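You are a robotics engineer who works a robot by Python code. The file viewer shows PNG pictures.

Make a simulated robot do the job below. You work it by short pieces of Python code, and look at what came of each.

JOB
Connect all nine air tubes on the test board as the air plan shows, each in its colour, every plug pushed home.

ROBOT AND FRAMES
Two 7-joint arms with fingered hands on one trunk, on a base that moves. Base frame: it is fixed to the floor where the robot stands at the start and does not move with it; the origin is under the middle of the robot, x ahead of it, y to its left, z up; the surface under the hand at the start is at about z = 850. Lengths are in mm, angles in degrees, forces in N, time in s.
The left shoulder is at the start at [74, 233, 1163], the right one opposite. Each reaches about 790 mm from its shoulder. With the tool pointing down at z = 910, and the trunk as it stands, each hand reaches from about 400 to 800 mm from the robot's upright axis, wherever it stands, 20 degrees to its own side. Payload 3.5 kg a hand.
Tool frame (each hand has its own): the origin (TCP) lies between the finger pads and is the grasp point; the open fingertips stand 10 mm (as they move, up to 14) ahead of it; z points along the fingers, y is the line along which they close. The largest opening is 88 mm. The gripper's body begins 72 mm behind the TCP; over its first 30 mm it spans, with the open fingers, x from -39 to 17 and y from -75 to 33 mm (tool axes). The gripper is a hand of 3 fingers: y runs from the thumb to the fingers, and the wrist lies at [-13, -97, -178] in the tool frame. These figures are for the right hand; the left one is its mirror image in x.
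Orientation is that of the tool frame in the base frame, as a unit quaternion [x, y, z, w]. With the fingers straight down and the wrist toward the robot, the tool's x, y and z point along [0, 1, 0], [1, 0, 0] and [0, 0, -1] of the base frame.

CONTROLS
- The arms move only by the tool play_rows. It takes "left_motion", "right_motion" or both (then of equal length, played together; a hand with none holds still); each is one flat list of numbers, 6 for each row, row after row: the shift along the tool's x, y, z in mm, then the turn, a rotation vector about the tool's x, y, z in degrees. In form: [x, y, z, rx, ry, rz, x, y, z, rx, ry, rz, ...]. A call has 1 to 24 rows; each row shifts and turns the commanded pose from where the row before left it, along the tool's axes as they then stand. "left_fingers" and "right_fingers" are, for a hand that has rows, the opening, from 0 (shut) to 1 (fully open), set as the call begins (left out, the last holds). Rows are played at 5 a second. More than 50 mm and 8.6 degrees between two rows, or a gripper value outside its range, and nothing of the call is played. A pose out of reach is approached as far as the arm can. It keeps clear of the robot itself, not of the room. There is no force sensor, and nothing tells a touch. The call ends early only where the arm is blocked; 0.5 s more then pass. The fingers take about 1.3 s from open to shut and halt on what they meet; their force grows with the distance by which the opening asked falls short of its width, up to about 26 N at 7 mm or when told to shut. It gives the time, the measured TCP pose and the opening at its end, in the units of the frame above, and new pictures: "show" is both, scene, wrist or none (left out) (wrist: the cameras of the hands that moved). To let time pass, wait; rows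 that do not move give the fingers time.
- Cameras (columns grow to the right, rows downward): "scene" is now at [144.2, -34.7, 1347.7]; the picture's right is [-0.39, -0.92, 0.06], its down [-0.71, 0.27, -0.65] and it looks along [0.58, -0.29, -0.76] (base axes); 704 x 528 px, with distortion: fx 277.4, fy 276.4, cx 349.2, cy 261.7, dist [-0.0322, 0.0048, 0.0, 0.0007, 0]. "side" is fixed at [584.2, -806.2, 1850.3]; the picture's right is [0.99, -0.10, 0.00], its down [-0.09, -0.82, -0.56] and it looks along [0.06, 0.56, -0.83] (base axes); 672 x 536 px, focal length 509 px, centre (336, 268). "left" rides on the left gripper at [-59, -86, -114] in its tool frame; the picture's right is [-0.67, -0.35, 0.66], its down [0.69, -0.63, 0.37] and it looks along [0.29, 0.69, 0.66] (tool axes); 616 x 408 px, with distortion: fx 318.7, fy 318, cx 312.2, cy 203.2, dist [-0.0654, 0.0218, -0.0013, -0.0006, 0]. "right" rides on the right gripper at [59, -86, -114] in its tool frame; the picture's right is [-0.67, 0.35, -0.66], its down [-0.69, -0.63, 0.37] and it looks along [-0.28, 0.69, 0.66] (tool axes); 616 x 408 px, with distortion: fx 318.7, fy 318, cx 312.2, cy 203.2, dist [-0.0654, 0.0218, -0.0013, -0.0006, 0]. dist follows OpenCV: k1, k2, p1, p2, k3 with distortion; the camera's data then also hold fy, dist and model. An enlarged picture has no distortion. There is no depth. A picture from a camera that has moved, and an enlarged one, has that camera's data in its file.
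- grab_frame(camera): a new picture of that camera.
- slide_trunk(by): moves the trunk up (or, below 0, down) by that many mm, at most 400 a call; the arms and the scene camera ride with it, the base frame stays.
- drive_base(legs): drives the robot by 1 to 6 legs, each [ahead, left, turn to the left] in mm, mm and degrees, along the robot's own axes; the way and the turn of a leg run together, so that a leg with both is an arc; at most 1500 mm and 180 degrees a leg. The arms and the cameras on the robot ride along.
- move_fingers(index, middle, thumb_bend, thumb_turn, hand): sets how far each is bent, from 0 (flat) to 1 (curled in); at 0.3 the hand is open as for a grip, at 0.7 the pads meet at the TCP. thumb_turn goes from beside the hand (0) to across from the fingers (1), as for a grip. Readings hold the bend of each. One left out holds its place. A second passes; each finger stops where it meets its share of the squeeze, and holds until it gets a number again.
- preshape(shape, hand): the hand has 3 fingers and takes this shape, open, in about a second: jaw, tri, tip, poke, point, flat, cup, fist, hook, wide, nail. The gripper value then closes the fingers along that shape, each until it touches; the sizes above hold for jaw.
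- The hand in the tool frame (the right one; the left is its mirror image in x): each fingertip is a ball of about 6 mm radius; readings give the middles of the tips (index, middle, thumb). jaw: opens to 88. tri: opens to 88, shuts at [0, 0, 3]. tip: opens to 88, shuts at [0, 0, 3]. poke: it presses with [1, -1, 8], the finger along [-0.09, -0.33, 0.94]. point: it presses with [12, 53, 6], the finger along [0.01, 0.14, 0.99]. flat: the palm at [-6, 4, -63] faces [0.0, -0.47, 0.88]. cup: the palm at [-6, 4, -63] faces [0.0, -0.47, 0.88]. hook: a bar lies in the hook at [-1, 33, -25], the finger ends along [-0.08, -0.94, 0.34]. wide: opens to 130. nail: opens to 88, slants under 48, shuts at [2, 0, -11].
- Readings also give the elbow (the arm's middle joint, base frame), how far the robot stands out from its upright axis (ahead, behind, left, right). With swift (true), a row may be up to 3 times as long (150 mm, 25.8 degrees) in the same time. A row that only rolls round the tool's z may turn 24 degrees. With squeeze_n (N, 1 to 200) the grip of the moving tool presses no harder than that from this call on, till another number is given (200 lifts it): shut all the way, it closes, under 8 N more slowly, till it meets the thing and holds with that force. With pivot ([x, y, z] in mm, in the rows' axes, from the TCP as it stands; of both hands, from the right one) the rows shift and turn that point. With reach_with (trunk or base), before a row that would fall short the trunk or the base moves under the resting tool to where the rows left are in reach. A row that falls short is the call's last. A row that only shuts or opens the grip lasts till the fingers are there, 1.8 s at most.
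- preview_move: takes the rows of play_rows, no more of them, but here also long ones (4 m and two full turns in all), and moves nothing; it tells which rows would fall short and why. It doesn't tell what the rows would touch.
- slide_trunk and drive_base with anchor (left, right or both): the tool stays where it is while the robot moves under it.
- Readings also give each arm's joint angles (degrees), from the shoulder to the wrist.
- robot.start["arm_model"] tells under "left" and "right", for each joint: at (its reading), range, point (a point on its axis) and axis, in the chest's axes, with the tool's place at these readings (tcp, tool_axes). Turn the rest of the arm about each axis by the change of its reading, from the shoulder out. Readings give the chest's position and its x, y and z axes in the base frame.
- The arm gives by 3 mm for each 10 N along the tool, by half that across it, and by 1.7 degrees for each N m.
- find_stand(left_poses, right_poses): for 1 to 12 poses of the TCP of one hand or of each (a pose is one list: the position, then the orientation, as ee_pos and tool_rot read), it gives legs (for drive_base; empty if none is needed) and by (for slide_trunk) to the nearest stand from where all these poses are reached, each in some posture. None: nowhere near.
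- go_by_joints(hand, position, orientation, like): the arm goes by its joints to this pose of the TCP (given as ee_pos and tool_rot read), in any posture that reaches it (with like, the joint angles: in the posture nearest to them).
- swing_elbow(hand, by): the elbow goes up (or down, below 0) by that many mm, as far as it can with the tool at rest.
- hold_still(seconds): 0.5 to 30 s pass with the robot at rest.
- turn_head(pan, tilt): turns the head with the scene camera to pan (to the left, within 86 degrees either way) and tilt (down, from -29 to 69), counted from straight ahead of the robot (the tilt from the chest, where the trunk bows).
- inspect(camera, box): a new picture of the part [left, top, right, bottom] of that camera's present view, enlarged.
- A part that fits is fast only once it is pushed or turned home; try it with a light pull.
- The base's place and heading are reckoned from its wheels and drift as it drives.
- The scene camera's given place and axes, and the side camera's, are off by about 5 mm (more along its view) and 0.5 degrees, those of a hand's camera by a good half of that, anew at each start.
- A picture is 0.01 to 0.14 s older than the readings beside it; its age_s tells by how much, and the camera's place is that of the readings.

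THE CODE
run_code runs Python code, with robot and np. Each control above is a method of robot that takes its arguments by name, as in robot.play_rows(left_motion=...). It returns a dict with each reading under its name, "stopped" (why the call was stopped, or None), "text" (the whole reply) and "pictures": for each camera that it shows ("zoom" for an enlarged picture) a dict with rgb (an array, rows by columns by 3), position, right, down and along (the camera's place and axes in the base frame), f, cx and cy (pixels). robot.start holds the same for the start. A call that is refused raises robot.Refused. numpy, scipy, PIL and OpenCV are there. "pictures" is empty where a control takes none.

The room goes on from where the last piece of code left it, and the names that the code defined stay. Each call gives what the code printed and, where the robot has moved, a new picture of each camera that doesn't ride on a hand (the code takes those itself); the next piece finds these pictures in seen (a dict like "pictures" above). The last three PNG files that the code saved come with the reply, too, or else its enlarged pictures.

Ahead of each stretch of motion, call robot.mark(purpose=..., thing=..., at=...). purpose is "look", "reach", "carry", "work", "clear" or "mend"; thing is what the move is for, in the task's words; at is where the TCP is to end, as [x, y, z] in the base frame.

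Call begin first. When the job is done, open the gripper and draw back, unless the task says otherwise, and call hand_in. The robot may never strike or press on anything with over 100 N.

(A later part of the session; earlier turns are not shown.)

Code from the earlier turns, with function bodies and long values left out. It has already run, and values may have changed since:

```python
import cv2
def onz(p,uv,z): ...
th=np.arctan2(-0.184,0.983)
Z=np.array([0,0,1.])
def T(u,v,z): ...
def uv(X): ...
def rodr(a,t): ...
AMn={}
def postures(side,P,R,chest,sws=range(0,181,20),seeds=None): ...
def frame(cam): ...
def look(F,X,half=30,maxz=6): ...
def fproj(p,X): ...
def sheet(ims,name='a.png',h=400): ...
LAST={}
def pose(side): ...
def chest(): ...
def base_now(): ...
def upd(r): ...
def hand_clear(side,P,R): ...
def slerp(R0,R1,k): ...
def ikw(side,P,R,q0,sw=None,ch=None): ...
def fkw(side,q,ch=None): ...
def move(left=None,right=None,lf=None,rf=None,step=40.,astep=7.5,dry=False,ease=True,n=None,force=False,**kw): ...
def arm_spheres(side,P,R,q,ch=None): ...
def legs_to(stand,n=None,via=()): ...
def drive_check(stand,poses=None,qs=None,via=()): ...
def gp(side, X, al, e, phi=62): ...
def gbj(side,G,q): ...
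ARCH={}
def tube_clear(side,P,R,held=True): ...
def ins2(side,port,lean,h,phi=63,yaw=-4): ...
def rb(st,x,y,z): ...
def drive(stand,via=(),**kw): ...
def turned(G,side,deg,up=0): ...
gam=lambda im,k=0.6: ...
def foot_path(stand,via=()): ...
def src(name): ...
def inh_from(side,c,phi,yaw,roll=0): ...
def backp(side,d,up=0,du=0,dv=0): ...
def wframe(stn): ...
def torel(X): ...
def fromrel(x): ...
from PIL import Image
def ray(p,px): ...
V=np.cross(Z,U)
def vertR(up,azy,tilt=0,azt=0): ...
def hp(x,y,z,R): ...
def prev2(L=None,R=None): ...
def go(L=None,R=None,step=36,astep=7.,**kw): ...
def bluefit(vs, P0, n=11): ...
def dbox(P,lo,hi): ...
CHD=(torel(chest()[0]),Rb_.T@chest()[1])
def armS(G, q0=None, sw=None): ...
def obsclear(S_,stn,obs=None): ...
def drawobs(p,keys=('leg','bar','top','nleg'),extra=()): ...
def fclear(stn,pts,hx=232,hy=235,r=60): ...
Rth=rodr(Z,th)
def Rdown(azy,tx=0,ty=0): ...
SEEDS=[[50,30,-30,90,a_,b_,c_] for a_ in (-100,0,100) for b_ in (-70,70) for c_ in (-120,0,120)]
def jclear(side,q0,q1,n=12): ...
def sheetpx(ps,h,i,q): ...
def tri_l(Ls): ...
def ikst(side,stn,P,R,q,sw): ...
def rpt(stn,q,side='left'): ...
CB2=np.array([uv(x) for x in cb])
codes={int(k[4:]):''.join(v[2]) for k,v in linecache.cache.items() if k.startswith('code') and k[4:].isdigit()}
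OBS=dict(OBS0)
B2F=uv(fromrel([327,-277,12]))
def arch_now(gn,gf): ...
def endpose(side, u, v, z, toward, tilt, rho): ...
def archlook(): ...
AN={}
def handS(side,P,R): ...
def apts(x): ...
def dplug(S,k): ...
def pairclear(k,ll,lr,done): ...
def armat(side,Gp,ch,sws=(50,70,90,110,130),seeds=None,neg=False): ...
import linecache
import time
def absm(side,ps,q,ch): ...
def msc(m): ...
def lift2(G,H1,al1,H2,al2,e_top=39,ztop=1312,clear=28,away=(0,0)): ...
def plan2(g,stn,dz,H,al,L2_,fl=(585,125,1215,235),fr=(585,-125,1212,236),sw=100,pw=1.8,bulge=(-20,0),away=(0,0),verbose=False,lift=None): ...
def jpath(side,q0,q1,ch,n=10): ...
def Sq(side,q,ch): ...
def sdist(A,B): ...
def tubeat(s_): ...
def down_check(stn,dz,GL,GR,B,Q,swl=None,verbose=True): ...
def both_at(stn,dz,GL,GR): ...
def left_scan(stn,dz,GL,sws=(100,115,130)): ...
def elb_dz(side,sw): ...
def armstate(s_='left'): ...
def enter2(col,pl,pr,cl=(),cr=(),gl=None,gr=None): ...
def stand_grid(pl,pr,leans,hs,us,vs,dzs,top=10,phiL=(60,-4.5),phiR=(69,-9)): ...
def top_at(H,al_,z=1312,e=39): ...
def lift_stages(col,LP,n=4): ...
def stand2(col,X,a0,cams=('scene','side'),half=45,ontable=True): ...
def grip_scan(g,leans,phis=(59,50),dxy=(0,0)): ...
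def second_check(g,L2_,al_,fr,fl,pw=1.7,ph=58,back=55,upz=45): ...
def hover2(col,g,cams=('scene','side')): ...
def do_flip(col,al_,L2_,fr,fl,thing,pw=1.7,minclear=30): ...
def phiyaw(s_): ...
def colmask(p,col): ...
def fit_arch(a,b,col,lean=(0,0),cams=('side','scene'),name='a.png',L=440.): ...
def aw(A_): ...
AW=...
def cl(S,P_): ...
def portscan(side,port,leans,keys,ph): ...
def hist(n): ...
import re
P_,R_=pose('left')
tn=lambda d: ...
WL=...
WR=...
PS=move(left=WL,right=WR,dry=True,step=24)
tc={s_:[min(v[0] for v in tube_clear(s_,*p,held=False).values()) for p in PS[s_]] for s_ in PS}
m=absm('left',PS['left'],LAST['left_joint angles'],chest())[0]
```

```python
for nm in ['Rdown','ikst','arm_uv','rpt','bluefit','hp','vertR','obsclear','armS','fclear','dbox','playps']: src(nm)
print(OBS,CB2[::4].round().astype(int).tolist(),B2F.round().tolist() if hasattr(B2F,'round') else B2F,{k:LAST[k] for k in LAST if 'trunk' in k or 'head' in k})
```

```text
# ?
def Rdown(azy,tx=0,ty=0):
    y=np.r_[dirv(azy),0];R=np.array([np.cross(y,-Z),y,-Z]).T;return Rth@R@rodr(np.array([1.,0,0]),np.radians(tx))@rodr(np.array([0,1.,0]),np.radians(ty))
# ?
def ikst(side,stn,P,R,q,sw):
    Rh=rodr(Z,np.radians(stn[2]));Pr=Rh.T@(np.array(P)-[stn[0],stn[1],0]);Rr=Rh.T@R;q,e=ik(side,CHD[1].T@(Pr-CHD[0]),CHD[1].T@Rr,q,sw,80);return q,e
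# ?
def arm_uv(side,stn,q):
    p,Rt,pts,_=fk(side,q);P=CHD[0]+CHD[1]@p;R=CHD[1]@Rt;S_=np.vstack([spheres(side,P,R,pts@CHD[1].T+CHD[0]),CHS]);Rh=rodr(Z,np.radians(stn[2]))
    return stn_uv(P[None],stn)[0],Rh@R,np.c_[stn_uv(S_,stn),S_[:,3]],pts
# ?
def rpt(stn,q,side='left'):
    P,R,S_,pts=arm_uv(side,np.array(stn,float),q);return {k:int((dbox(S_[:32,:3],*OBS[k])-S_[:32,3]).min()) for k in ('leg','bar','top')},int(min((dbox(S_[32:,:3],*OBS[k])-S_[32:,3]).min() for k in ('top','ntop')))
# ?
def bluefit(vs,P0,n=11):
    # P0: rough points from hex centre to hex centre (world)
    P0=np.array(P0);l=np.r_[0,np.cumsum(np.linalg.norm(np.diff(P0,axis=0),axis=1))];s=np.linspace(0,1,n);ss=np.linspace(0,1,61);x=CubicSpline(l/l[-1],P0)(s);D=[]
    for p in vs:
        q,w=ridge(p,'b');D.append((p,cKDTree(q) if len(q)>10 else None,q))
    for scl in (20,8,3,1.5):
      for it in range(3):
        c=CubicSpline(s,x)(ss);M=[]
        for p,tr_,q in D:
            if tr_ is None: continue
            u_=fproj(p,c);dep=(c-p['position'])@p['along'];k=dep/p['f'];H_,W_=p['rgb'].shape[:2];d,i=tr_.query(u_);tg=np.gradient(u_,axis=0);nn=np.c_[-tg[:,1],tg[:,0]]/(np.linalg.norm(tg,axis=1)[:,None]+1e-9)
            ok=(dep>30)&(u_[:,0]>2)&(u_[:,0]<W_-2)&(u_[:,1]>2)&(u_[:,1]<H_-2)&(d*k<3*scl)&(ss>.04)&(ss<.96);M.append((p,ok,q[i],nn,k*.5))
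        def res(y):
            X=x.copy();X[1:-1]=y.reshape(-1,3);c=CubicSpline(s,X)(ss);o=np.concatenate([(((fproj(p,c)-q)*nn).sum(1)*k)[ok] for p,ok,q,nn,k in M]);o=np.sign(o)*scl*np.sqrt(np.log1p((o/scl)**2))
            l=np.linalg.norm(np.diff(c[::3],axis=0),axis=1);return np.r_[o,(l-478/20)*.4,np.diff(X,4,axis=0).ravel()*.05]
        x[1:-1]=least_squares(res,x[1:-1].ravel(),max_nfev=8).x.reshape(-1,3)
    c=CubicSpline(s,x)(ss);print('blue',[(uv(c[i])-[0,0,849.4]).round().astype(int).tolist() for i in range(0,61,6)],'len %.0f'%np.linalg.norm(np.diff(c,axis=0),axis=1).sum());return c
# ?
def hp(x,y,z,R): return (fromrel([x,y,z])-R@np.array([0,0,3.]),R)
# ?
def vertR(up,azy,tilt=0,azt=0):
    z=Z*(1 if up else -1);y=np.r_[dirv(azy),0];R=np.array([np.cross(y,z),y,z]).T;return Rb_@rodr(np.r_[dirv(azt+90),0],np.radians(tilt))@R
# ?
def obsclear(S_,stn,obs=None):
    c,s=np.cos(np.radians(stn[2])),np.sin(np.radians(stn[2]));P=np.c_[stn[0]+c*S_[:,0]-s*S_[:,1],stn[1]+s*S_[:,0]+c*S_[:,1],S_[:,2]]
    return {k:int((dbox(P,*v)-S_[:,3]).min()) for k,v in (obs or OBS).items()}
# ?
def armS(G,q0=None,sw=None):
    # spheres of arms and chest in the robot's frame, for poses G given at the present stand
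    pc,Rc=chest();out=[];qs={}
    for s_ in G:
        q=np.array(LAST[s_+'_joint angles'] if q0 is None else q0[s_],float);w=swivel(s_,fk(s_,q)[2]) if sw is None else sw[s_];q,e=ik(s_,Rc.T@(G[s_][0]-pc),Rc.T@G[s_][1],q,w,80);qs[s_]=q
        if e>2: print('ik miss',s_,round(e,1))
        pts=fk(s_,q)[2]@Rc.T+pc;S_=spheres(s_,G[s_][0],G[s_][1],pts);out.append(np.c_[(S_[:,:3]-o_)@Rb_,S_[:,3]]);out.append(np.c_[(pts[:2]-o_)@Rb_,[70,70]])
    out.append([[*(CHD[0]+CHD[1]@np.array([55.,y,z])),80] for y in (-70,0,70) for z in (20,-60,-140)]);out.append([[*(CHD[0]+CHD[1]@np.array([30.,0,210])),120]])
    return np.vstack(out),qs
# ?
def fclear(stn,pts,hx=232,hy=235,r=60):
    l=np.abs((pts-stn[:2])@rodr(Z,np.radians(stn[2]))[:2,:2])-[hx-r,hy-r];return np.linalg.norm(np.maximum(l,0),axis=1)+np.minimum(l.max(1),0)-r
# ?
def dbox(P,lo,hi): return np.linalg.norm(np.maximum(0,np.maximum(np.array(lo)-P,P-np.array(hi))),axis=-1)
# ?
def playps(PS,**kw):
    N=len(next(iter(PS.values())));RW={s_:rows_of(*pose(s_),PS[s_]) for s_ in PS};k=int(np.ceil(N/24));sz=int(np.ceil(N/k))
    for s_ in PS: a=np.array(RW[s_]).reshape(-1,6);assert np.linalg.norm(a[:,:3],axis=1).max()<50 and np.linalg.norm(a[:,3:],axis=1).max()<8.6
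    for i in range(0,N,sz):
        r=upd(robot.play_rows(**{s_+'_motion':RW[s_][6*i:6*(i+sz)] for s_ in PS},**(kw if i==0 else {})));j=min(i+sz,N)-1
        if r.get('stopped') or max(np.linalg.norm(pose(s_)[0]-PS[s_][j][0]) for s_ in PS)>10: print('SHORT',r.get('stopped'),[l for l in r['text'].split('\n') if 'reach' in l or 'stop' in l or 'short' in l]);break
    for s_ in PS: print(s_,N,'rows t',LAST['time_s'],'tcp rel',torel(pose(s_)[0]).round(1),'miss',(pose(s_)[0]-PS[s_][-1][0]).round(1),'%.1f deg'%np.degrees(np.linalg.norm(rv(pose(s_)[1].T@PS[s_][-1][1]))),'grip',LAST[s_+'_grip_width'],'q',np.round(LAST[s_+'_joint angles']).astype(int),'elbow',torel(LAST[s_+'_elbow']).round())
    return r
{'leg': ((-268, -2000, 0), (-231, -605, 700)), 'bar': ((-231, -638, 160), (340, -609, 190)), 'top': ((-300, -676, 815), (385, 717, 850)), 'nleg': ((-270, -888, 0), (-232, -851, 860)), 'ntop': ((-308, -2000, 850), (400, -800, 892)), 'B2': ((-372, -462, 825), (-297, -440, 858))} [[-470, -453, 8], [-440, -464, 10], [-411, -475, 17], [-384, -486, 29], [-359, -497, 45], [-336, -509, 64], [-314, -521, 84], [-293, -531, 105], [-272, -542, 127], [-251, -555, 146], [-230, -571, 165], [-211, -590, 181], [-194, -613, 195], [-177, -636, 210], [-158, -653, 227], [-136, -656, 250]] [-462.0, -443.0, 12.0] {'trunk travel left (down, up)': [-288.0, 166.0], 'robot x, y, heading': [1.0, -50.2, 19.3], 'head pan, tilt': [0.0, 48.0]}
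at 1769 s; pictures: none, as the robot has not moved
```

```python
print(CHD[0].round(),CHD[1].round(2).tolist())
Rth0=Rth.copy();Rth=rodr(Z,th);print(np.abs(Rth-Rth0).max())
def Rd(azy,tx=0,ty=0): return Rth.T@Rdown(azy,tx,ty)
t0=time.time();res=[]
FB=np.array([[-487,-428],[-462,-443],[-420,-462],[-380,-482],[-340,-503]],float)
for side,stands in (('right',((-615,-175,0),(-640,-200,12),(-680,-260,20),(-745,-330,0))),('left',((-615,-760,0),(-745,-760,0)))):
  for stn in stands:
    stn=np.array(stn,float)
    for Xg in ((-262,-548,137),(-240,-563,156)):
      for azy in (10,30,50):
        for tx in (0,-15,-28):
            R=Rd(azy,tx);Pq=np.array(Xg)+R@[0,0,13.]
            for sw in (70,):
                q,e=ikst(side,stn,Pq,R,np.array([20,20,-20,40,0,-30,0.]),sw)
                if e>1: continue
                c,ctop=rpt(stn,q,side);lim_=AMn[side]['lim']
                res.append((min(q[3]*1.5,c['leg'],c['bar']*2),side,stn.tolist(),Xg,azy,tx,q.round().astype(int).tolist(),c,ctop,int(np.minimum(q-lim_[:,0],lim_[:,1]-q).min()),int(fclear(stn,FB).min())))
res.sort(key=lambda x:-x[0])
for sd in ('right','left'):
    for x in [r for r in res if r[1]==sd][:9]: print(round(x[0]),*x[1:])
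print(time.time()-t0)
F=frame('scene');pz=look(F,T(-260,-570,120),190);Image.fromarray(drawobs(pz,('leg','bar'))).save('a.png')
```

```text
[127.   1. 884.] [[0.86, -0.0, 0.52], [0.0, 1.0, 0.0], [-0.52, 0.0, 0.86]]
0.054073694379589345
23 right [-680.0, -260.0, 20.0] (-262, -548, 137) 10 0 [23, 26, -36, 22, 37, 30, 7] {'leg': 23, 'bar': 41, 'top': 77} 67 20 -11
-3 right [-615.0, -175.0, 0.0] (-240, -563, 156) 10 0 [29, 32, -38, 30, 11, 22, 23] {'leg': -3, 'bar': 26, 'top': 82} 52 28 18
-3 right [-640.0, -200.0, 12.0] (-240, -563, 156) 10 0 [22, 32, -32, 28, 18, 26, 20] {'leg': -3, 'bar': 26, 'top': 64} 52 26 19
-3 right [-680.0, -260.0, 20.0] (-240, -563, 156) 10 0 [19, 32, -33, 35, 43, 22, 4] {'leg': -3, 'bar': 26, 'top': 78} 67 33 -11
-20 right [-680.0, -260.0, 20.0] (-240, -563, 156) 30 0 [26, 30, -31, 17, -6, 39, 25] {'leg': -20, 'bar': 31, 'top': 69} 67 15 -11
40 left [-615.0, -760.0, 0.0] (-262, -548, 137) 10 0 [32, 19, -64, 42, -44, -43, 143] {'leg': 40, 'bar': 47, 'top': 83} 42 29 60
25 left [-615.0, -760.0, 0.0] (-262, -548, 137) 30 0 [35, 15, -68, 39, -24, -55, 153] {'leg': 25, 'bar': 54, 'top': 81} 42 19 60
21 left [-615.0, -760.0, 0.0] (-240, -563, 156) 10 -15 [34, 13, -67, 33, -56, -58, 164] {'leg': 21, 'bar': 31, 'top': 83} 42 8 60
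15 left [-615.0, -760.0, 0.0] (-240, -563, 156) 10 0 [34, 22, -65, 51, -33, -47, 134] {'leg': 15, 'bar': 32, 'top': 82} 42 37 60
4 left [-615.0, -760.0, 0.0] (-240, -563, 156) 30 -15 [38, 5, -72, 23, -32, -68, 171] {'leg': 4, 'bar': 36, 'top': 79} 42 1 60
0 left [-615.0, -760.0, 0.0] (-240, -563, 156) 30 0 [37, 18, -68, 48, -16, -61, 148] {'leg': 0, 'bar': 37, 'top': 78} 42 24 60
-11 left [-615.0, -760.0, 0.0] (-262, -548, 137) 50 0 [39, 10, -70, 33, -6, -64, 164] {'leg': -11, 'bar': 43, 'top': 76} 42 8 60
-20 left [-615.0, -760.0, 0.0] (-240, -563, 156) 50 0 [41, 13, -70, 42, 1, -71, 161] {'leg': -20, 'bar': 24, 'top': 73} 42 10 60
19.020814895629883
at 1769 s; pictures: a.png
```

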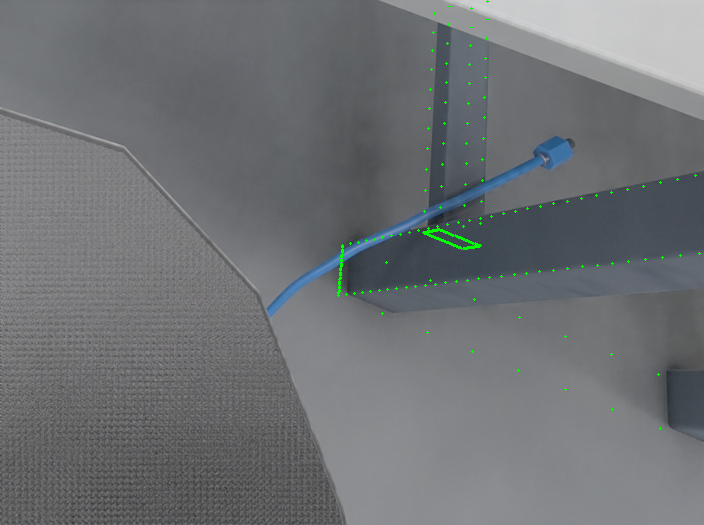

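```python
res=[];t0=time.time();qs0=np.array([32,19,-64,42,-44,-43,143.])
for stn in ((-615,-770,0),(-615,-730,0)):
  stn=np.array(stn,float)
  for Xg in ((-255,-552,143),):
    for azy in (20,35):
      for tx,ty in ((0,-15),(0,-28),(12,-22)):
        R=Rd(azy,tx,ty);Pq=np.array(Xg)+R@[0,0,13.]
        for sw in (60,95):
            q,e=ikst('left',stn,Pq,R,qs0,sw);c,ctop=rpt(stn,q);lim_=AMn['left']['lim']
            print(stn[1],azy,tx,ty,sw,round(e),q.round().astype(int).tolist(),c,ctop,int(np.minimum(q-lim_[:,0],lim_[:,1]-q).min()),int(fclear(stn,FB).min()))
print(time.time()-t0)
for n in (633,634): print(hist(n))
print(torel(pose('left')[0]),torel(pose('right')[0]))
```

```text
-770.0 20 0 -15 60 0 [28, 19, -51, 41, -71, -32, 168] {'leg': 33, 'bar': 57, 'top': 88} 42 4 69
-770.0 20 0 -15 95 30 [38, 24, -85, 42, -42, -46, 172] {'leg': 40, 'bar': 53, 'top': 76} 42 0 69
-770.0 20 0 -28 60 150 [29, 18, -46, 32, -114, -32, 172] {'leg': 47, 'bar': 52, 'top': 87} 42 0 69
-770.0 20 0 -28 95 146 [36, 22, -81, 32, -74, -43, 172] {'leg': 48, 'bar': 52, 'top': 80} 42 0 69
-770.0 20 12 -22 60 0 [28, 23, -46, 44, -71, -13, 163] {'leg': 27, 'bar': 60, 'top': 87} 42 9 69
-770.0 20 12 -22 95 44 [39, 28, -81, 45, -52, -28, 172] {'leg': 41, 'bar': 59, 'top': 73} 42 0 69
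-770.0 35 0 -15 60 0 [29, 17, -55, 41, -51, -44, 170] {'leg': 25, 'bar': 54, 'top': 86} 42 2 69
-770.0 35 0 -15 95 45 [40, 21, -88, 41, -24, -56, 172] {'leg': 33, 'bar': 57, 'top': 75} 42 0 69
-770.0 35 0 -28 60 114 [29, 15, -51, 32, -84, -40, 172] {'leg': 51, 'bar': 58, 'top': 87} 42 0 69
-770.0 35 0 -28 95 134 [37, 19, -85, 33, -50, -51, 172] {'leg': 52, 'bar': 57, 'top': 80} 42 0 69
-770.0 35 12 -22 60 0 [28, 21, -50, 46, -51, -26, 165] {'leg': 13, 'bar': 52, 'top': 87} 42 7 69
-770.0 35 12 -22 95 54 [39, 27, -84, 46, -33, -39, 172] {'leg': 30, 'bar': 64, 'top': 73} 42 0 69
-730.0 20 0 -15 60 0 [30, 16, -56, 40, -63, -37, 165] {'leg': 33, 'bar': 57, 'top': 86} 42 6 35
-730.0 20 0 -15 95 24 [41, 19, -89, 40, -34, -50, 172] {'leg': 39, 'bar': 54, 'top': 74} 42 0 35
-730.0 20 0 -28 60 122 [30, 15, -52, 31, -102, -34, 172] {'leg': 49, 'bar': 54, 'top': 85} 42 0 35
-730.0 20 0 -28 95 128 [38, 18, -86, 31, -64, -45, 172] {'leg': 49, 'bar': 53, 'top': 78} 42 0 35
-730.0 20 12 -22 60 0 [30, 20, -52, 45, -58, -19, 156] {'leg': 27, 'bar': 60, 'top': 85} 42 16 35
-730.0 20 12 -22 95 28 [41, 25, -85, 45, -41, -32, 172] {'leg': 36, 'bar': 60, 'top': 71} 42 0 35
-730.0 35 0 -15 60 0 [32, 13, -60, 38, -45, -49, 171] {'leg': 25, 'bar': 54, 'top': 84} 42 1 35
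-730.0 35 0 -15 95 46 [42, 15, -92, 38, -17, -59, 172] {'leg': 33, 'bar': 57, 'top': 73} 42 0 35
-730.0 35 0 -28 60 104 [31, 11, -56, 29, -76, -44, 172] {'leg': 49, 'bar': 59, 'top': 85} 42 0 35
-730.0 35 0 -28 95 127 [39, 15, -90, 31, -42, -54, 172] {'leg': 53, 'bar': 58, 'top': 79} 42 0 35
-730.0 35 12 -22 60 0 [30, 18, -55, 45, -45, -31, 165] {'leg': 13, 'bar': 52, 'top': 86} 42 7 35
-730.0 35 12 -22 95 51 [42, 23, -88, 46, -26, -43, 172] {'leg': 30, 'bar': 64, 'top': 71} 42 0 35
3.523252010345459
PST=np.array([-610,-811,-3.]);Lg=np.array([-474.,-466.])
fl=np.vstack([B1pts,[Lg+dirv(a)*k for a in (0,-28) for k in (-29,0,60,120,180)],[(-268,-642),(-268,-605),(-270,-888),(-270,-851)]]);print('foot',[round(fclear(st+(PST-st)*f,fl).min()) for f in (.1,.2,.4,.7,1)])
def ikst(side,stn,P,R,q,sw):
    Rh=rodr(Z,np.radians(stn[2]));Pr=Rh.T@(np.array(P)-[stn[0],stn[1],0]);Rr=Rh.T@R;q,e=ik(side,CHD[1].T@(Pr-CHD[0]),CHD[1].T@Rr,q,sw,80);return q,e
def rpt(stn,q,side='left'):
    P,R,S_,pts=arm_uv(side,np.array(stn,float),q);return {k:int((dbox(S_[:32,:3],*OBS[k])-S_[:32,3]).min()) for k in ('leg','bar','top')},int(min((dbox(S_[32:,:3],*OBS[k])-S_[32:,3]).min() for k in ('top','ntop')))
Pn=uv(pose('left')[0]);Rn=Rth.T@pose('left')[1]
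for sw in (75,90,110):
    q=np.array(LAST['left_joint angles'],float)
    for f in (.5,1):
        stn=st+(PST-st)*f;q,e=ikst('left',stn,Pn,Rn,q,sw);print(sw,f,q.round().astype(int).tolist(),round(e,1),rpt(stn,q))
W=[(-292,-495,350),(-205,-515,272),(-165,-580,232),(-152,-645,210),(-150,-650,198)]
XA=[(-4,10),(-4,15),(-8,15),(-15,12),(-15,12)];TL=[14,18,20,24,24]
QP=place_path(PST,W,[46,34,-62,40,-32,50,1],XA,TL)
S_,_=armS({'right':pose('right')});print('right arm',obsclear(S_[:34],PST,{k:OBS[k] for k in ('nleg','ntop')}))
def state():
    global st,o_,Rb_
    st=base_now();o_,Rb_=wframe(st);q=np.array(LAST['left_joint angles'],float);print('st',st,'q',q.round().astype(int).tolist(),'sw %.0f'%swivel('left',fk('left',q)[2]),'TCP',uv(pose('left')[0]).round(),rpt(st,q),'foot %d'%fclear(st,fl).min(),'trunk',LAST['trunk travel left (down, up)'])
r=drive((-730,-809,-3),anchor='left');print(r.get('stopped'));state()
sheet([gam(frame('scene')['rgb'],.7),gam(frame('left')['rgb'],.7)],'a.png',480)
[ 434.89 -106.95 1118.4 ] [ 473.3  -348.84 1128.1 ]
at 1769 s; pictures: none, as the robot has not moved
```

```python
qs0=np.array([28,20,-40,42,60,30,0.]);stn=np.array([-615,-760,0.])
for Xg in ((-255,-552,143),):
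    for azy in (20,35):
      for tx,ty in ((0,-15),(0,-25),(-10,-22)):
        R=Rd(azy,tx,ty);Pq=np.array(Xg)+R@[0,0,13.]
        for sw in (50,80):
            q,e=ikst('left',stn,Pq,R,qs0,sw);c,ctop=rpt(stn,q);lim_=AMn['left']['lim']
            print(azy,tx,ty,sw,round(e),q.round().astype(int).tolist(),c,ctop,int(np.minimum(q-lim_[:,0],lim_[:,1]-q).min()))
FP=FB.copy();print(foot_path((-830,-760,0),via=[(-800,-230,0)]),foot_path((-615,-760,0),via=[(-800,-230,0),(-830,-760,0)]))
print(np.round(legs_to((-830,-760,0),via=[(-800,-230,0)])))
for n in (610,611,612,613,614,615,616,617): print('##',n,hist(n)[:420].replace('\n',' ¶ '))
```

```text
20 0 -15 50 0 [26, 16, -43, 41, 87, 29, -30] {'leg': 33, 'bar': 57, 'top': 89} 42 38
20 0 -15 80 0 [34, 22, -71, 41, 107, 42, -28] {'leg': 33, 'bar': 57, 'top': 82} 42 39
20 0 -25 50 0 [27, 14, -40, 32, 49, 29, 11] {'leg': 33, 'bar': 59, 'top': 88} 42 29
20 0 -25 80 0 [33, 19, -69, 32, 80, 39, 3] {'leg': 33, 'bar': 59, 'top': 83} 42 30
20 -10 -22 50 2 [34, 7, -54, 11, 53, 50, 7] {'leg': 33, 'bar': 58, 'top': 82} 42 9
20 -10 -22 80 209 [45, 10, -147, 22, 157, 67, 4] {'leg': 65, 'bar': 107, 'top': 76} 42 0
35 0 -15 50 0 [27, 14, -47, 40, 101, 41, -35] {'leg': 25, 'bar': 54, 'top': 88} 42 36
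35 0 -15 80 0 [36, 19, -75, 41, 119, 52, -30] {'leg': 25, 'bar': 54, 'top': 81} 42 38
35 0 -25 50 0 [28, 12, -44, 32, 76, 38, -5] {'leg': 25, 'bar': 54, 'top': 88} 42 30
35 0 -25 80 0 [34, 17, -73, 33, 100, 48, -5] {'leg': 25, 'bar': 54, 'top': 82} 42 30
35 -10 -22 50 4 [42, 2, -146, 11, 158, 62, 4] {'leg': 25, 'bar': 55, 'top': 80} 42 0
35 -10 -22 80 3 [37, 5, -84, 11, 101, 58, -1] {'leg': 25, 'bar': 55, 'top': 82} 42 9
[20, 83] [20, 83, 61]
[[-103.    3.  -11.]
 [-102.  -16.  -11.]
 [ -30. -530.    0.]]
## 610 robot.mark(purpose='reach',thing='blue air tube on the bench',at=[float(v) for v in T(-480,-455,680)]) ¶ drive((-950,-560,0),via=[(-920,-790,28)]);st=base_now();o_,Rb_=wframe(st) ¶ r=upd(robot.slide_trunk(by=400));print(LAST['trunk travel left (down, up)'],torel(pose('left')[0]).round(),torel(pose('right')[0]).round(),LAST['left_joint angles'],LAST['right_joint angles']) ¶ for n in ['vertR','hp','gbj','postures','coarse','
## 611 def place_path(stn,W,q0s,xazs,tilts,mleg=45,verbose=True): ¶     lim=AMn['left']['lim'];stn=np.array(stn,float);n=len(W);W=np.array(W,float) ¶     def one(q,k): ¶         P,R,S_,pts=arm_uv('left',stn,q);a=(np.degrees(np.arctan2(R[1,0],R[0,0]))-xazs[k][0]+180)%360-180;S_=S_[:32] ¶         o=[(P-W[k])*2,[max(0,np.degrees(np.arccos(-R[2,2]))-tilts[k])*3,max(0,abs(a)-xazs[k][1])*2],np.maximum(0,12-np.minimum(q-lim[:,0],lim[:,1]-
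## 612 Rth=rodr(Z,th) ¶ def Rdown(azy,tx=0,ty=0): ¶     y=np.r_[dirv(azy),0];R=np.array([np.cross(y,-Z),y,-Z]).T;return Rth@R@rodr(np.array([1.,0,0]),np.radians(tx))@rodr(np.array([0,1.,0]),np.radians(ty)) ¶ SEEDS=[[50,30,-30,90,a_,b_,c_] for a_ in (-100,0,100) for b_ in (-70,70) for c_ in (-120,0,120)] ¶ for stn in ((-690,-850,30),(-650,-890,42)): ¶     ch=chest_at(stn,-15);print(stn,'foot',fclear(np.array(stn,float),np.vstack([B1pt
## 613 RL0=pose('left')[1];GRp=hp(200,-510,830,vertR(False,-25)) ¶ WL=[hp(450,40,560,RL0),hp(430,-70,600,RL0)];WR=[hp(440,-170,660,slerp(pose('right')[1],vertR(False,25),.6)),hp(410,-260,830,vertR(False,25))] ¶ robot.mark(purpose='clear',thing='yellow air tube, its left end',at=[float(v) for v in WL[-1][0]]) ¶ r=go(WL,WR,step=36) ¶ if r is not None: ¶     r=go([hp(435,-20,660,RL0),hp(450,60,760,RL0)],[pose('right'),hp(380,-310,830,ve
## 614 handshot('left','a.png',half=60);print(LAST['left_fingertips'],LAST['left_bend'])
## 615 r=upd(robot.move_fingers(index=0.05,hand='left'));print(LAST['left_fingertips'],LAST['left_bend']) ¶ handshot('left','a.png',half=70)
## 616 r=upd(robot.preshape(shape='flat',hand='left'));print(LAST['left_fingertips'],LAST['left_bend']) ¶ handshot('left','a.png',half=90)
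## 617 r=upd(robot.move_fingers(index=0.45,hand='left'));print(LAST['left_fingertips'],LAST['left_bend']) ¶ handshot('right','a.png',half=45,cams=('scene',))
at 1769 s; pictures: none, as the robot has not moved
```

```python
via=[(-805,-259,21),(-835,-420,3)];SF=(-835,-760,0)
print(foot_path(SF,via=via));drive_check(SF,via=via)
robot.mark(purpose='mend',thing='blue tube on the crossbar',at=[float(v) for v in T(-450,-545,720)])
drive(SF,via=via);st=base_now();o_,Rb_=wframe(st)
upd(robot.preshape(shape='tri',hand='left'))
GLd=(fromrel([385,215,730]),Rdown(20+st[2],0,-10));qLd=ikw('left',*GLd,[30,30,-50,80,80,40,-20],60);print(qLd.round())
GRd=hp(210,-500,850,vertR(False,-30));ps=postures('right',*GRd,chest(),(50,70),SEEDS);q0=np.array(LAST['right_joint angles'])
ps=sorted([p for p in ps if p['lim']>15],key=lambda p:np.abs(p['q']-q0).max());print([(p['q'].round().tolist(),round(p['lim'])) for p in ps[:4]]);qRd=ps[0]['q']
print(jclear('left',LAST['left_joint angles'],qLd,8).tolist());print(jclear('right',q0,qRd,8).tolist())
```

```text
[37, 49, 115]
drive [[-220.0, 0.0, -0.0], [-37.0, -73.0, -9.0], [-25.0, -78.0, -9.0], [-9.0, -340.0, -3.0]] stand/board/lowest {'left': (129, 233, 1068), 'right': (187, 217, 1073)}
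t 1774.7 base [-838.28 -763.39   -0.08] L [-405.71 -871.63 1119.  ] R [ -367.22 -1114.67  1128.1 ]
[  11.   43.  -48.  107.  156.   73. -114.]
[([-44.0, 40.0, 24.0, 128.0, 48.0, -64.0, 51.0], 16), ([-35.0, 25.0, 32.0, 128.0, 54.0, -76.0, 37.0], 16)]
[[430, -108, 1120, 239, 112], [394, -95, 1026, 187, 123], [332, -103, 984, 208, 136], [295, -122, 997, 243, 150], [317, -128, 1032, 230, 155], [392, -94, 1037, 188, 156], [468, -9, 975, 107, 153], [477, 107, 855, 44, 147], [385, 215, 730, 86, 141]]
[[468, -351, 1130, 227, 329], [486, -344, 1103, 198, 327], [495, -354, 1074, 165, 319], [492, -376, 1039, 134, 305], [472, -407, 998, 115, 291], [432, -439, 953, 115, 275], [374, -468, 910, 137, 261], [298, -489, 875, 197, 248], [210, -500, 853, 280, 222]]
at 1776 s; pictures: scene, side
```

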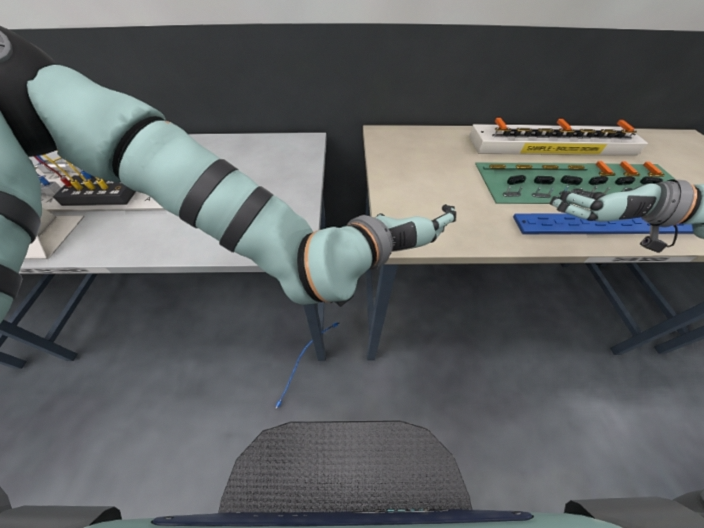

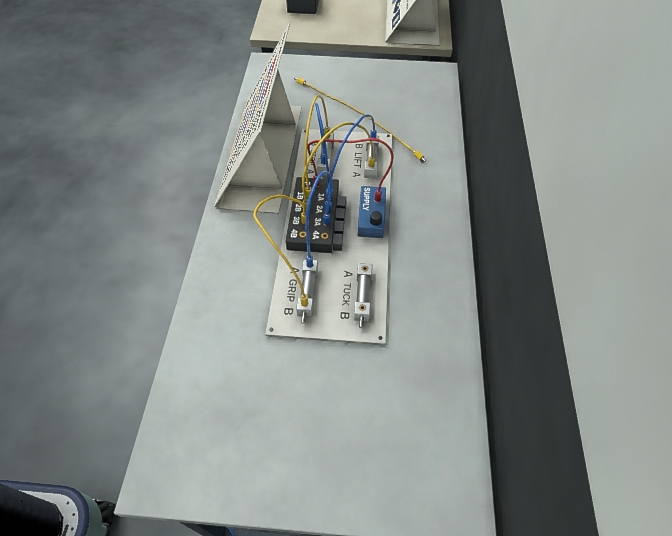

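```python
RL=pose('left')[1];RR=pose('right')[1]
GLd=(fromrel([385,215,760]),Rdown(-40+st[2],0,-10))
WL=[(fromrel([420,20,1020]),slerp(RL,GLd[1],.35)),(fromrel([395,160,880]),slerp(RL,GLd[1],.75)),GLd]
GRd=gp('right',rb(st,270,-500,850),165+st[2],-60);WR=[(fromrel([400,-420,1050]),slerp(RR,GRd[1],.35)),(fromrel([320,-480,940]),slerp(RR,GRd[1],.7)),GRd]
PS=move(left=WL,right=WR,dry=True,step=40);t=prev2(WL,WR);print(t)
cl_={}
for s_ in PS:
    q=np.array(LAST[s_+'_joint angles'],float);d=1e9
    for p in PS[s_]:
        S,q=arm_spheres(s_,*p,q);Su=np.array([uv(x) for x in S[:,:3]]);d=min(d,min((dbox(Su,*OBS[k])-S[:,3]).min() for k in ('top','ntop')))
    cl_[s_]=round(d)
print(cl_)
if t.startswith('every') and min(cl_.values())>40:
    go(WL,WR,step=40,left_fingers=0.45)
    upd(robot.slide_trunk(by=LAST['trunk travel left (down, up)'][0]));print(LAST['trunk travel left (down, up)'],torel(pose('left')[0]).round(),torel(pose('right')[0]).round(),LAST['left_joint angles'],LAST['right_joint angles'])
    S_,_=armS({'right':pose('right')});print('right arm',obsclear(S_[:34],(-612,-760,0),{k:OBS[k] for k in ('nleg','ntop')}))
    F=frame('scene');pz=look(F,T(-280,-560,110),230);Image.fromarray(drawobs(pz,('leg','bar'))).save('a.png')
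```

```text
sim left rows 14 stand 173 table 999 board 385 lim 9 body 113 err 0.0 dq 8 (part 2) q [  64.   63. -111.  102.   -9.  -10.  104.] sw 126
sim right rows 14 stand 198 table 999 board 879 lim 29 body 316 err 0.3 dq 9 (part 15) q [-18. 102. -39. 101.  16.  35. -17.] sw 142
arms apart 203
every row is in reach
{'left': 110, 'right': 195}
left 17 rows t 1783.0 tcp rel [387.3 215.6 759.6] miss [ 2.3  0.6 -0.4] 0.2 deg grip 39.7 q [  64   63 -110  102   -5  -10  100] elbow [ 246.  460. 1161.]
right 17 rows t 1783.0 tcp rel [ 275.7 -498.3  845.1] miss [-1.3  0.5  1.7] 0.3 deg grip 22.7 q [-16 103 -42 101  18  37 -20] elbow [  35. -537. 1255.]
[0.0, 455.0] [386. 215. 470.] [ 276. -499.  554.] [42.9, 87.5, -65.5, 134.4, 19.0, -29.5, 68.8] [-13.1, 125.0, -62.9, 114.5, 43.5, 80.0, -75.0]
right arm {'nleg': 118, 'ntop': 23}
at 1787 s; pictures: scene, side, a.png
```

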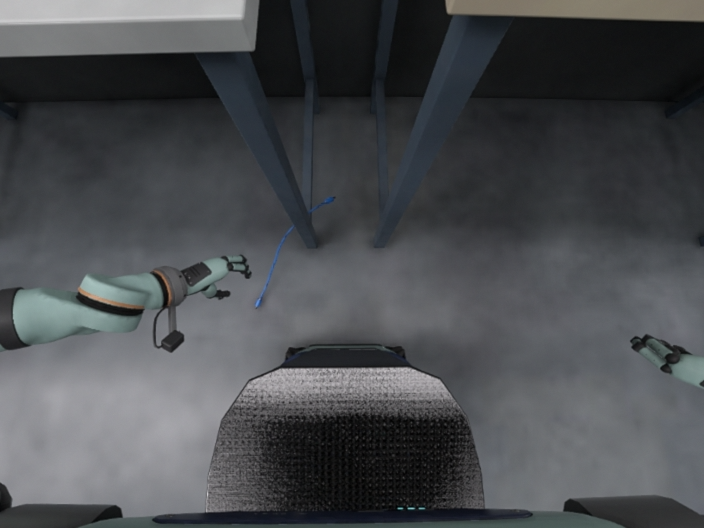

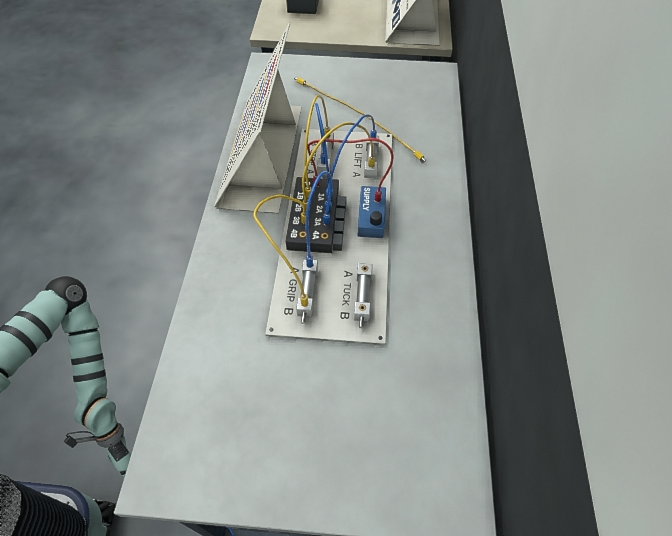

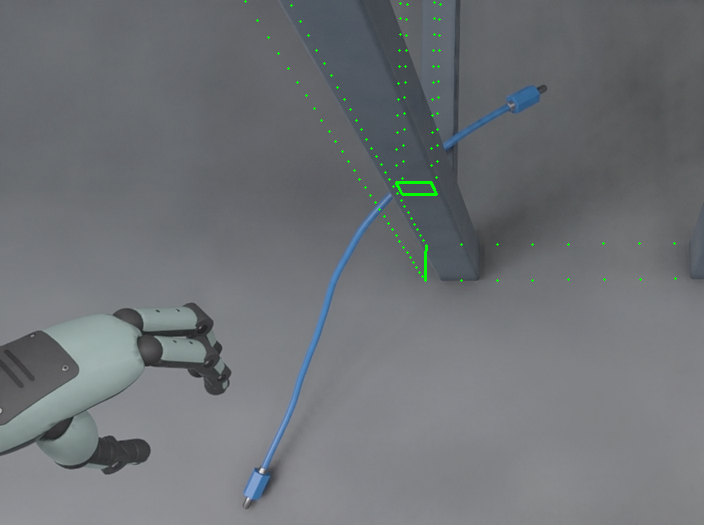

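```python
Rth=rodr(Z,th)
lg=[uv(onz(pz,q,0)).round() for q in ((440,279),(477,279))];print('leg foot',lg)
GH=(fromrel([365,225,300]),Rdown(18+st[2],0,-15));qh=ikw('left',*GH,[20,30,-50,80,110,40,-50],70);print(qh.round())
print(jclear('left',LAST['left_joint angles'],qh,8).tolist())
q0=np.array(LAST['left_joint angles'],float)
try: gbj('left',GH,qh)
except robot.Refused as e:
    print('refused',e);qm=(q0+qh)/2;gbj('left',fkw('left',qm,chest()),qm);gbj('left',GH,qh)
F=frame('scene');FLf=frame('left');pz=look(F,T(-280,-560,110),230);pl_=look(FLf,T(-270,-560,120),200)
sheet([gam(pz['rgb'],.7),gam(FLf['rgb'],.7)],'a.png',500)
```

```text
leg foot [array([-267., -620.,    0.]), array([-267., -657.,    0.])]
[ 16.  48. -52. 105. 132.  56. -81.]
[[384, 217, 472, 153, 197], [357, 182, 463, 167, 202], [347, 148, 465, 173, 204], [357, 123, 469, 165, 205], [381, 115, 466, 148, 203], [408, 125, 447, 126, 200], [422, 153, 409, 113, 192], [411, 190, 356, 131, 182], [365, 225, 300, 182, 169]]
left t 1789.7 at [-473.52 -538.62  299.4 ] q [ 16  49 -53 105 131  57 -79] elbow [-697. -311.  646.]
at 1790 s; pictures: scene, side, a.png
```

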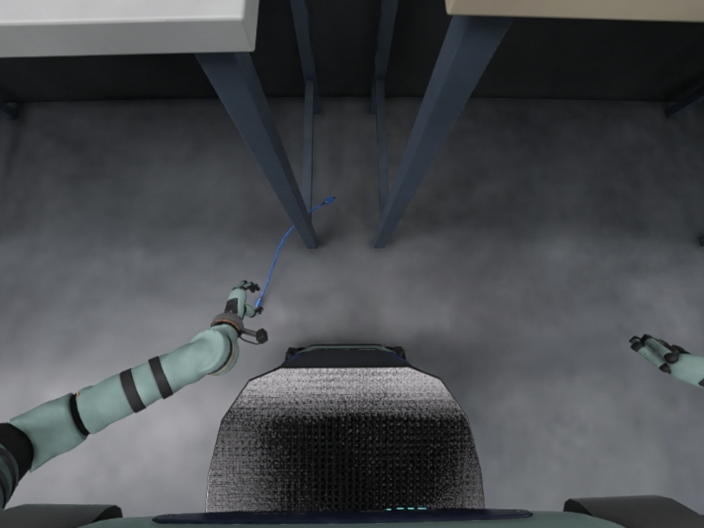

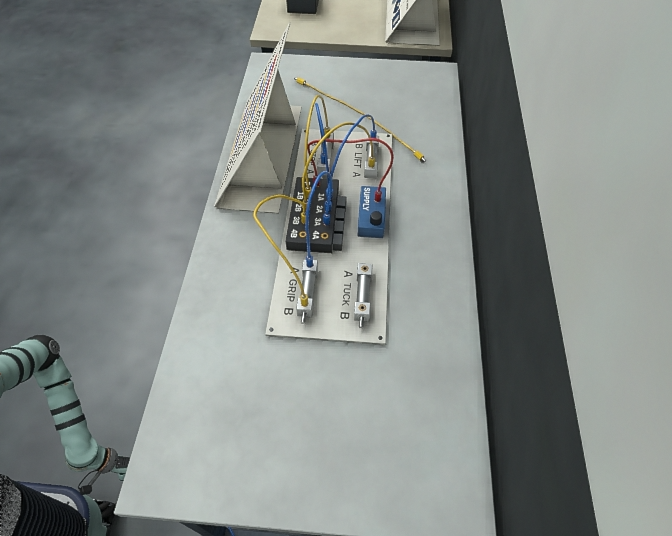

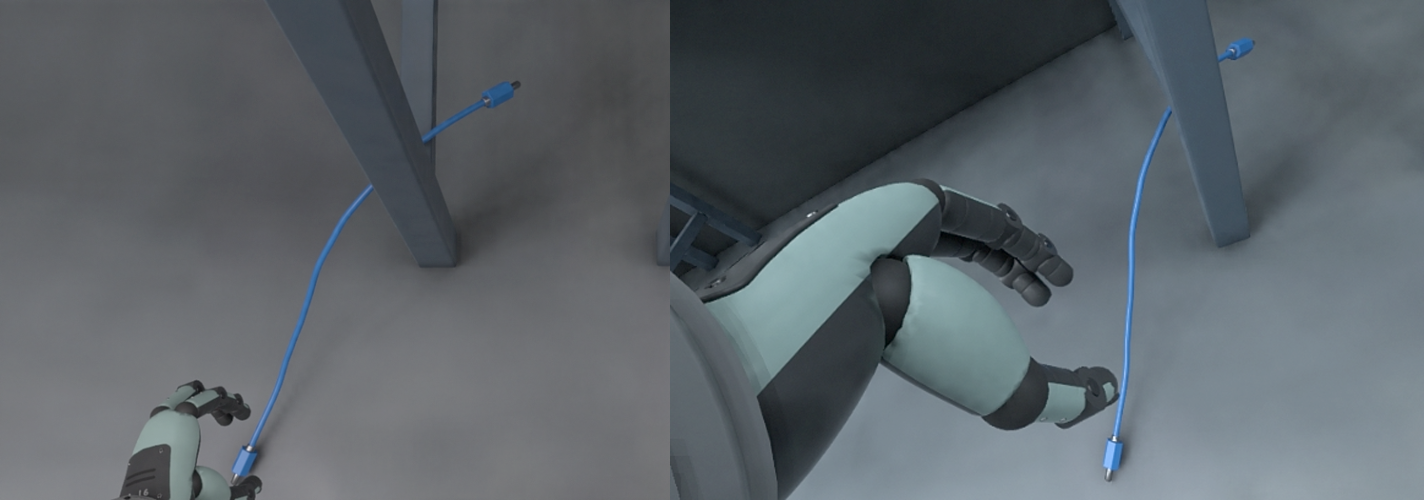

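```python
OBS['leg']=((-268,-2000,0),(-231,-620,700));OBS['bar']=((-231,-653,160),(340,-624,190));OBS['top']=((-300,-691,815),(385,702,850));OBS['nleg']=((-270,-903,0),(-232,-866,860));OBS.pop('B2',None)
ps=[pz,FLf]
Yup,m=tri_l([ray(ps[i],sheetpx(ps,500,i,q)) for i,q in enumerate(((498,95),(1240,49)))]);Ylo,m2=tri_l([ray(ps[i],sheetpx(ps,500,i,q)) for i,q in enumerate(((245,461),(1113,455)))]);print(uv(Yup).round(),m,uv(Ylo).round(),m2)
vs0=[pz,FLf];cb=bluefit(vs0,[Ylo,T(-370,-500,30),T(-275,-555,120),T(-205,-625,194),Yup]);CB2=np.array([uv(x) for x in cb]);print(CB2[::4].round().astype(int).tolist())
FB=CB2[CB2[:,2]<260][:,:2];FP=FB.copy();SG=np.array([-616,-770,0.]);print('foot',foot_path(SG))
qn=np.array(LAST['left_joint angles'],float);print([rpt(st+(SG-st)*f,qn) for f in (.5,1)]);S_,_=armS({'right':pose('right')});dd=dbox(np.c_[SG[0]+S_[:,0],SG[1]+S_[:,1],S_[:,2]],*OBS['ntop'])-S_[:,3];print(np.argsort(dd)[:3],np.sort(dd)[:3].round(),S_[np.argsort(dd)[:3]].round())
```

```text
[-146. -712.  160.] [0.2, 0.2] [-468. -449.    5.] [0.7, 0.7]
blue [[-468, -449, -844], [-432, -471, -823], [-395, -492, -802], [-358, -511, -778], [-324, -530, -751], [-292, -548, -721], [-263, -574, -693], [-233, -605, -672], [-203, -641, -663], [-174, -678, -670], [-146, -712, -689]] len 477
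[[-468, -449, 5], [-444, -464, 20], [-420, -478, 34], [-395, -492, 48], [-371, -504, 63], [-347, -517, 80], [-324, -530, 99], [-303, -542, 118], [-282, -556, 138], [-263, -574, 156], [-243, -594, 172], [-223, -617, 182], [-203, -641, 186], [-184, -666, 183], [-164, -690, 174], [-146, -712, 160]]
foot [54]
[({'leg': 106, 'bar': 183, 'top': 204}, 114), ({'leg': 51, 'bar': 141, 'top': 93}, 43)]
[21 22 20] [29. 30. 41.] [[ 229. -522.  901.   50.]
 [ 241. -511.  939.   51.]
 [ 217. -532.  863.   49.]]
at 1790 s; pictures: none, as the robot has not moved
```

```python
SG=np.array([-638,-770,0.])
robot.mark(purpose='mend',thing='blue tube on the crossbar',at=[float(v) for v in T(-275,-563,135)])
drive(SG);st=base_now();o_,Rb_=wframe(st)
F=frame('scene');FLf=frame('left');pz2=look(F,T(-280,-560,130),170)
cb=bluefit([pz2,FLf]+vs0,[T(*x) for x in CB2[::10]]);CB2=np.array([uv(x) for x in cb]);print(CB2[24:44:2].round().astype(int).tolist())
ims=[]
for p in (pz2,FLf):
    im=np.ascontiguousarray(gam(p['rgb'],.7) if p is FLf else drawobs(p,('leg','bar'))).copy()
    for x in cb[::2]:
        if (x-p['position'])@p['along']>20: cv2.circle(im,tuple(int(round(v)) for v in fproj(p,x)),2,(255,0,255),-1)
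    ims.append(im)
sheet(ims,'a.png',500)
for azy in (20,32):
    Xg=CB2[34];R=Rdown(azy,0,-20);Gg=(T(*Xg)+R@[0,0,13.],R);q=ikw('left',*Gg,np.array(LAST['left_joint angles'],float),65);print(Xg.round(),azy,q.round(),rpt(st,q),prev2([(Gg[0]-R[:,2]*70,R),Gg]))
```

```text
t 1792.1 base [-635.56 -763.68   -0.08] L [-272.41 -544.57  299.7 ] R [ -360.74 -1268.94   552.4 ]
blue [[-468, -449, -844], [-428, -470, -830], [-390, -490, -812], [-352, -508, -790], [-318, -527, -763], [-288, -546, -731], [-262, -571, -699], [-233, -602, -676], [-203, -637, -667], [-173, -676, -673], [-146, -712, -689]] len 478
[[-318, -527, 86], [-307, -533, 97], [-298, -539, 108], [-288, -546, 119], [-279, -554, 130], [-270, -562, 140], [-262, -571, 150], [-252, -581, 159], [-243, -592, 167], [-233, -602, 173]]
[-270. -562.  140.] 20 [ 31.  17. -56.  34.  81.  33. -10.] ({'leg': 50, 'bar': 72, 'top': 105}, 62) every row is in reach
[-270. -562.  140.] 32 [ 32.  15. -59.  34.  96.  41. -17.] ({'leg': 43, 'bar': 75, 'top': 105}, 62) every row is in reach
at 1792 s; pictures: scene, side, a.png
```

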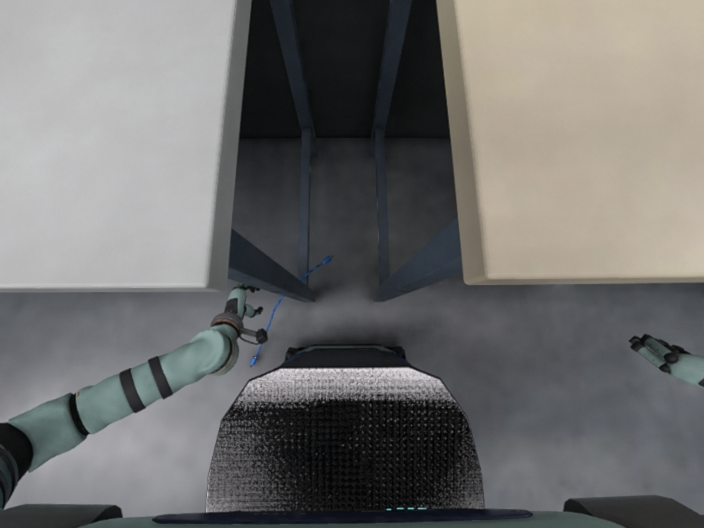

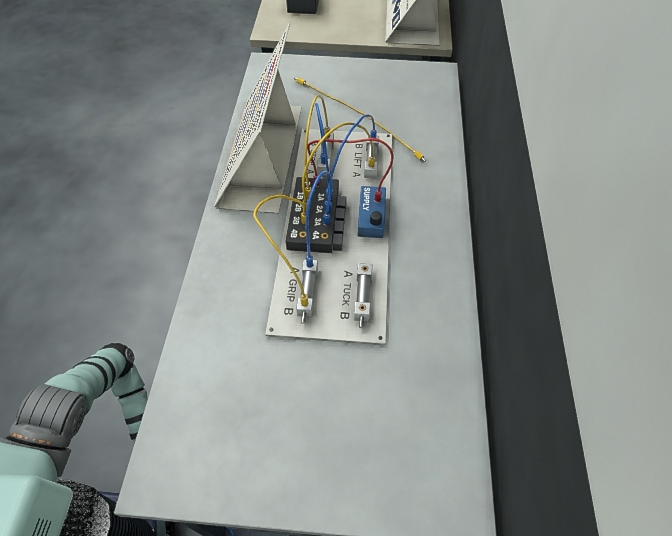

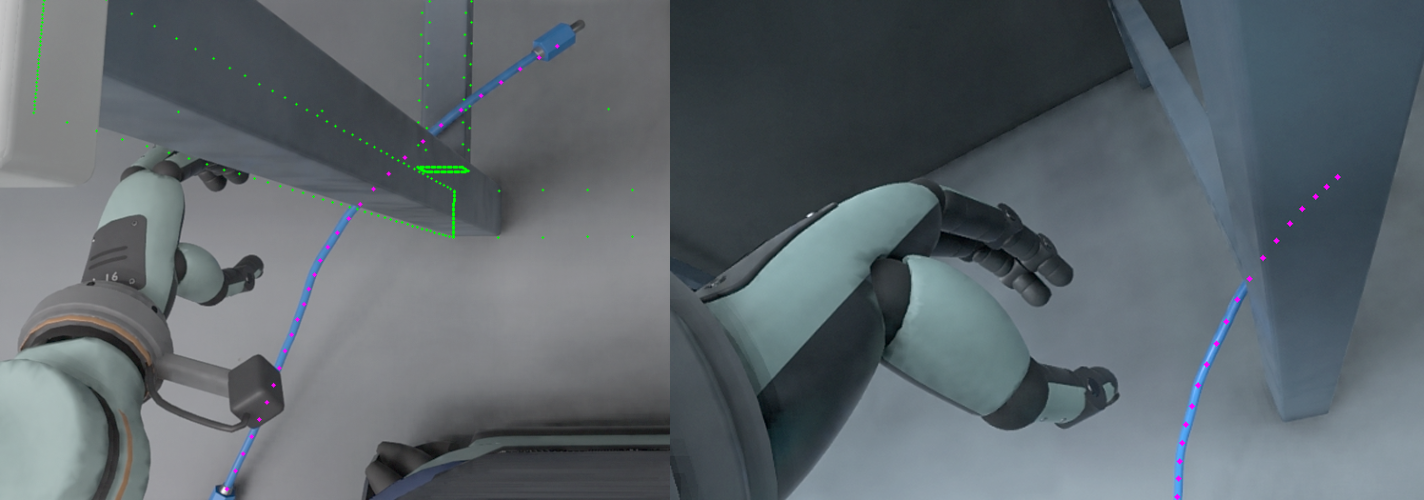

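```python
vs1=[pz2,FLf]
R=Rdown(32,0,-22);Xg=T(*CB2[35]);Gg=(Xg+R@[0,0,14.],R)
go([(Gg[0]-R[:,2]*105+V*6,slerp(pose('left')[1],R,.7)),(Gg[0]-R[:,2]*48,R)],None,step=18)
q=np.array(LAST['left_joint angles'],float);print(rpt(st,q))
def b2look(vs_old,name='a.png'):
    global CB2,cb
    F=frame('scene');Fl=frame('left');p2=look(F,Xg,90)
    cb=bluefit([p2,Fl,Fl]+vs_old,[T(*x) for x in CB2[::10]]);CB2=np.array([uv(x) for x in cb]);P,R_=pose('left');print(((cb[29:42:2]-P)@R_).round(1).tolist(),LAST['left_fingertips']);ims=[]
    for p in (p2,Fl):
        im=np.ascontiguousarray(gam(p['rgb'],.65)).copy()
        for x in cb[::2]:
            if (x-p['position'])@p['along']>20: cv2.circle(im,tuple(int(round(v)) for v in fproj(p,x)),2,(255,0,255),-1)
        ims.append(im)
    sheet(ims,name,500);return [p2,Fl]
vs2=b2look(vs1)
```

```text
left 11 rows t 1794.8 tcp rel [363.8 207.9 178. ] miss [ 1.1 -0.4  1.4] 0.4 deg grip 39.7 q [ 20  26 -49  64 106  42 -40] elbow [135. 340. 582.]
({'leg': 54, 'bar': 82, 'top': 111}, 62)
blue [[-468, -449, -844], [-429, -470, -826], [-391, -492, -805], [-354, -510, -781], [-319, -529, -753], [-287, -548, -722], [-259, -574, -693], [-231, -607, -670], [-201, -642, -658], [-170, -679, -664], [-146, -712, -689]] len 483
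[[40.1, -11.8, 44.4], [25.6, -7.3, 39.1], [10.7, -3.5, 34.2], [-4.6, -0.3, 30.0], [-20.3, 2.3, 26.6], [-36.1, 4.6, 24.2], [-52.1, 6.8, 22.8]] [[-6.6, 25.0, 3.3], [6.8, 25.7, 3.1], [0.0, -25.7, 2.0]]
at 1795 s; pictures: scene, side, a.png
```

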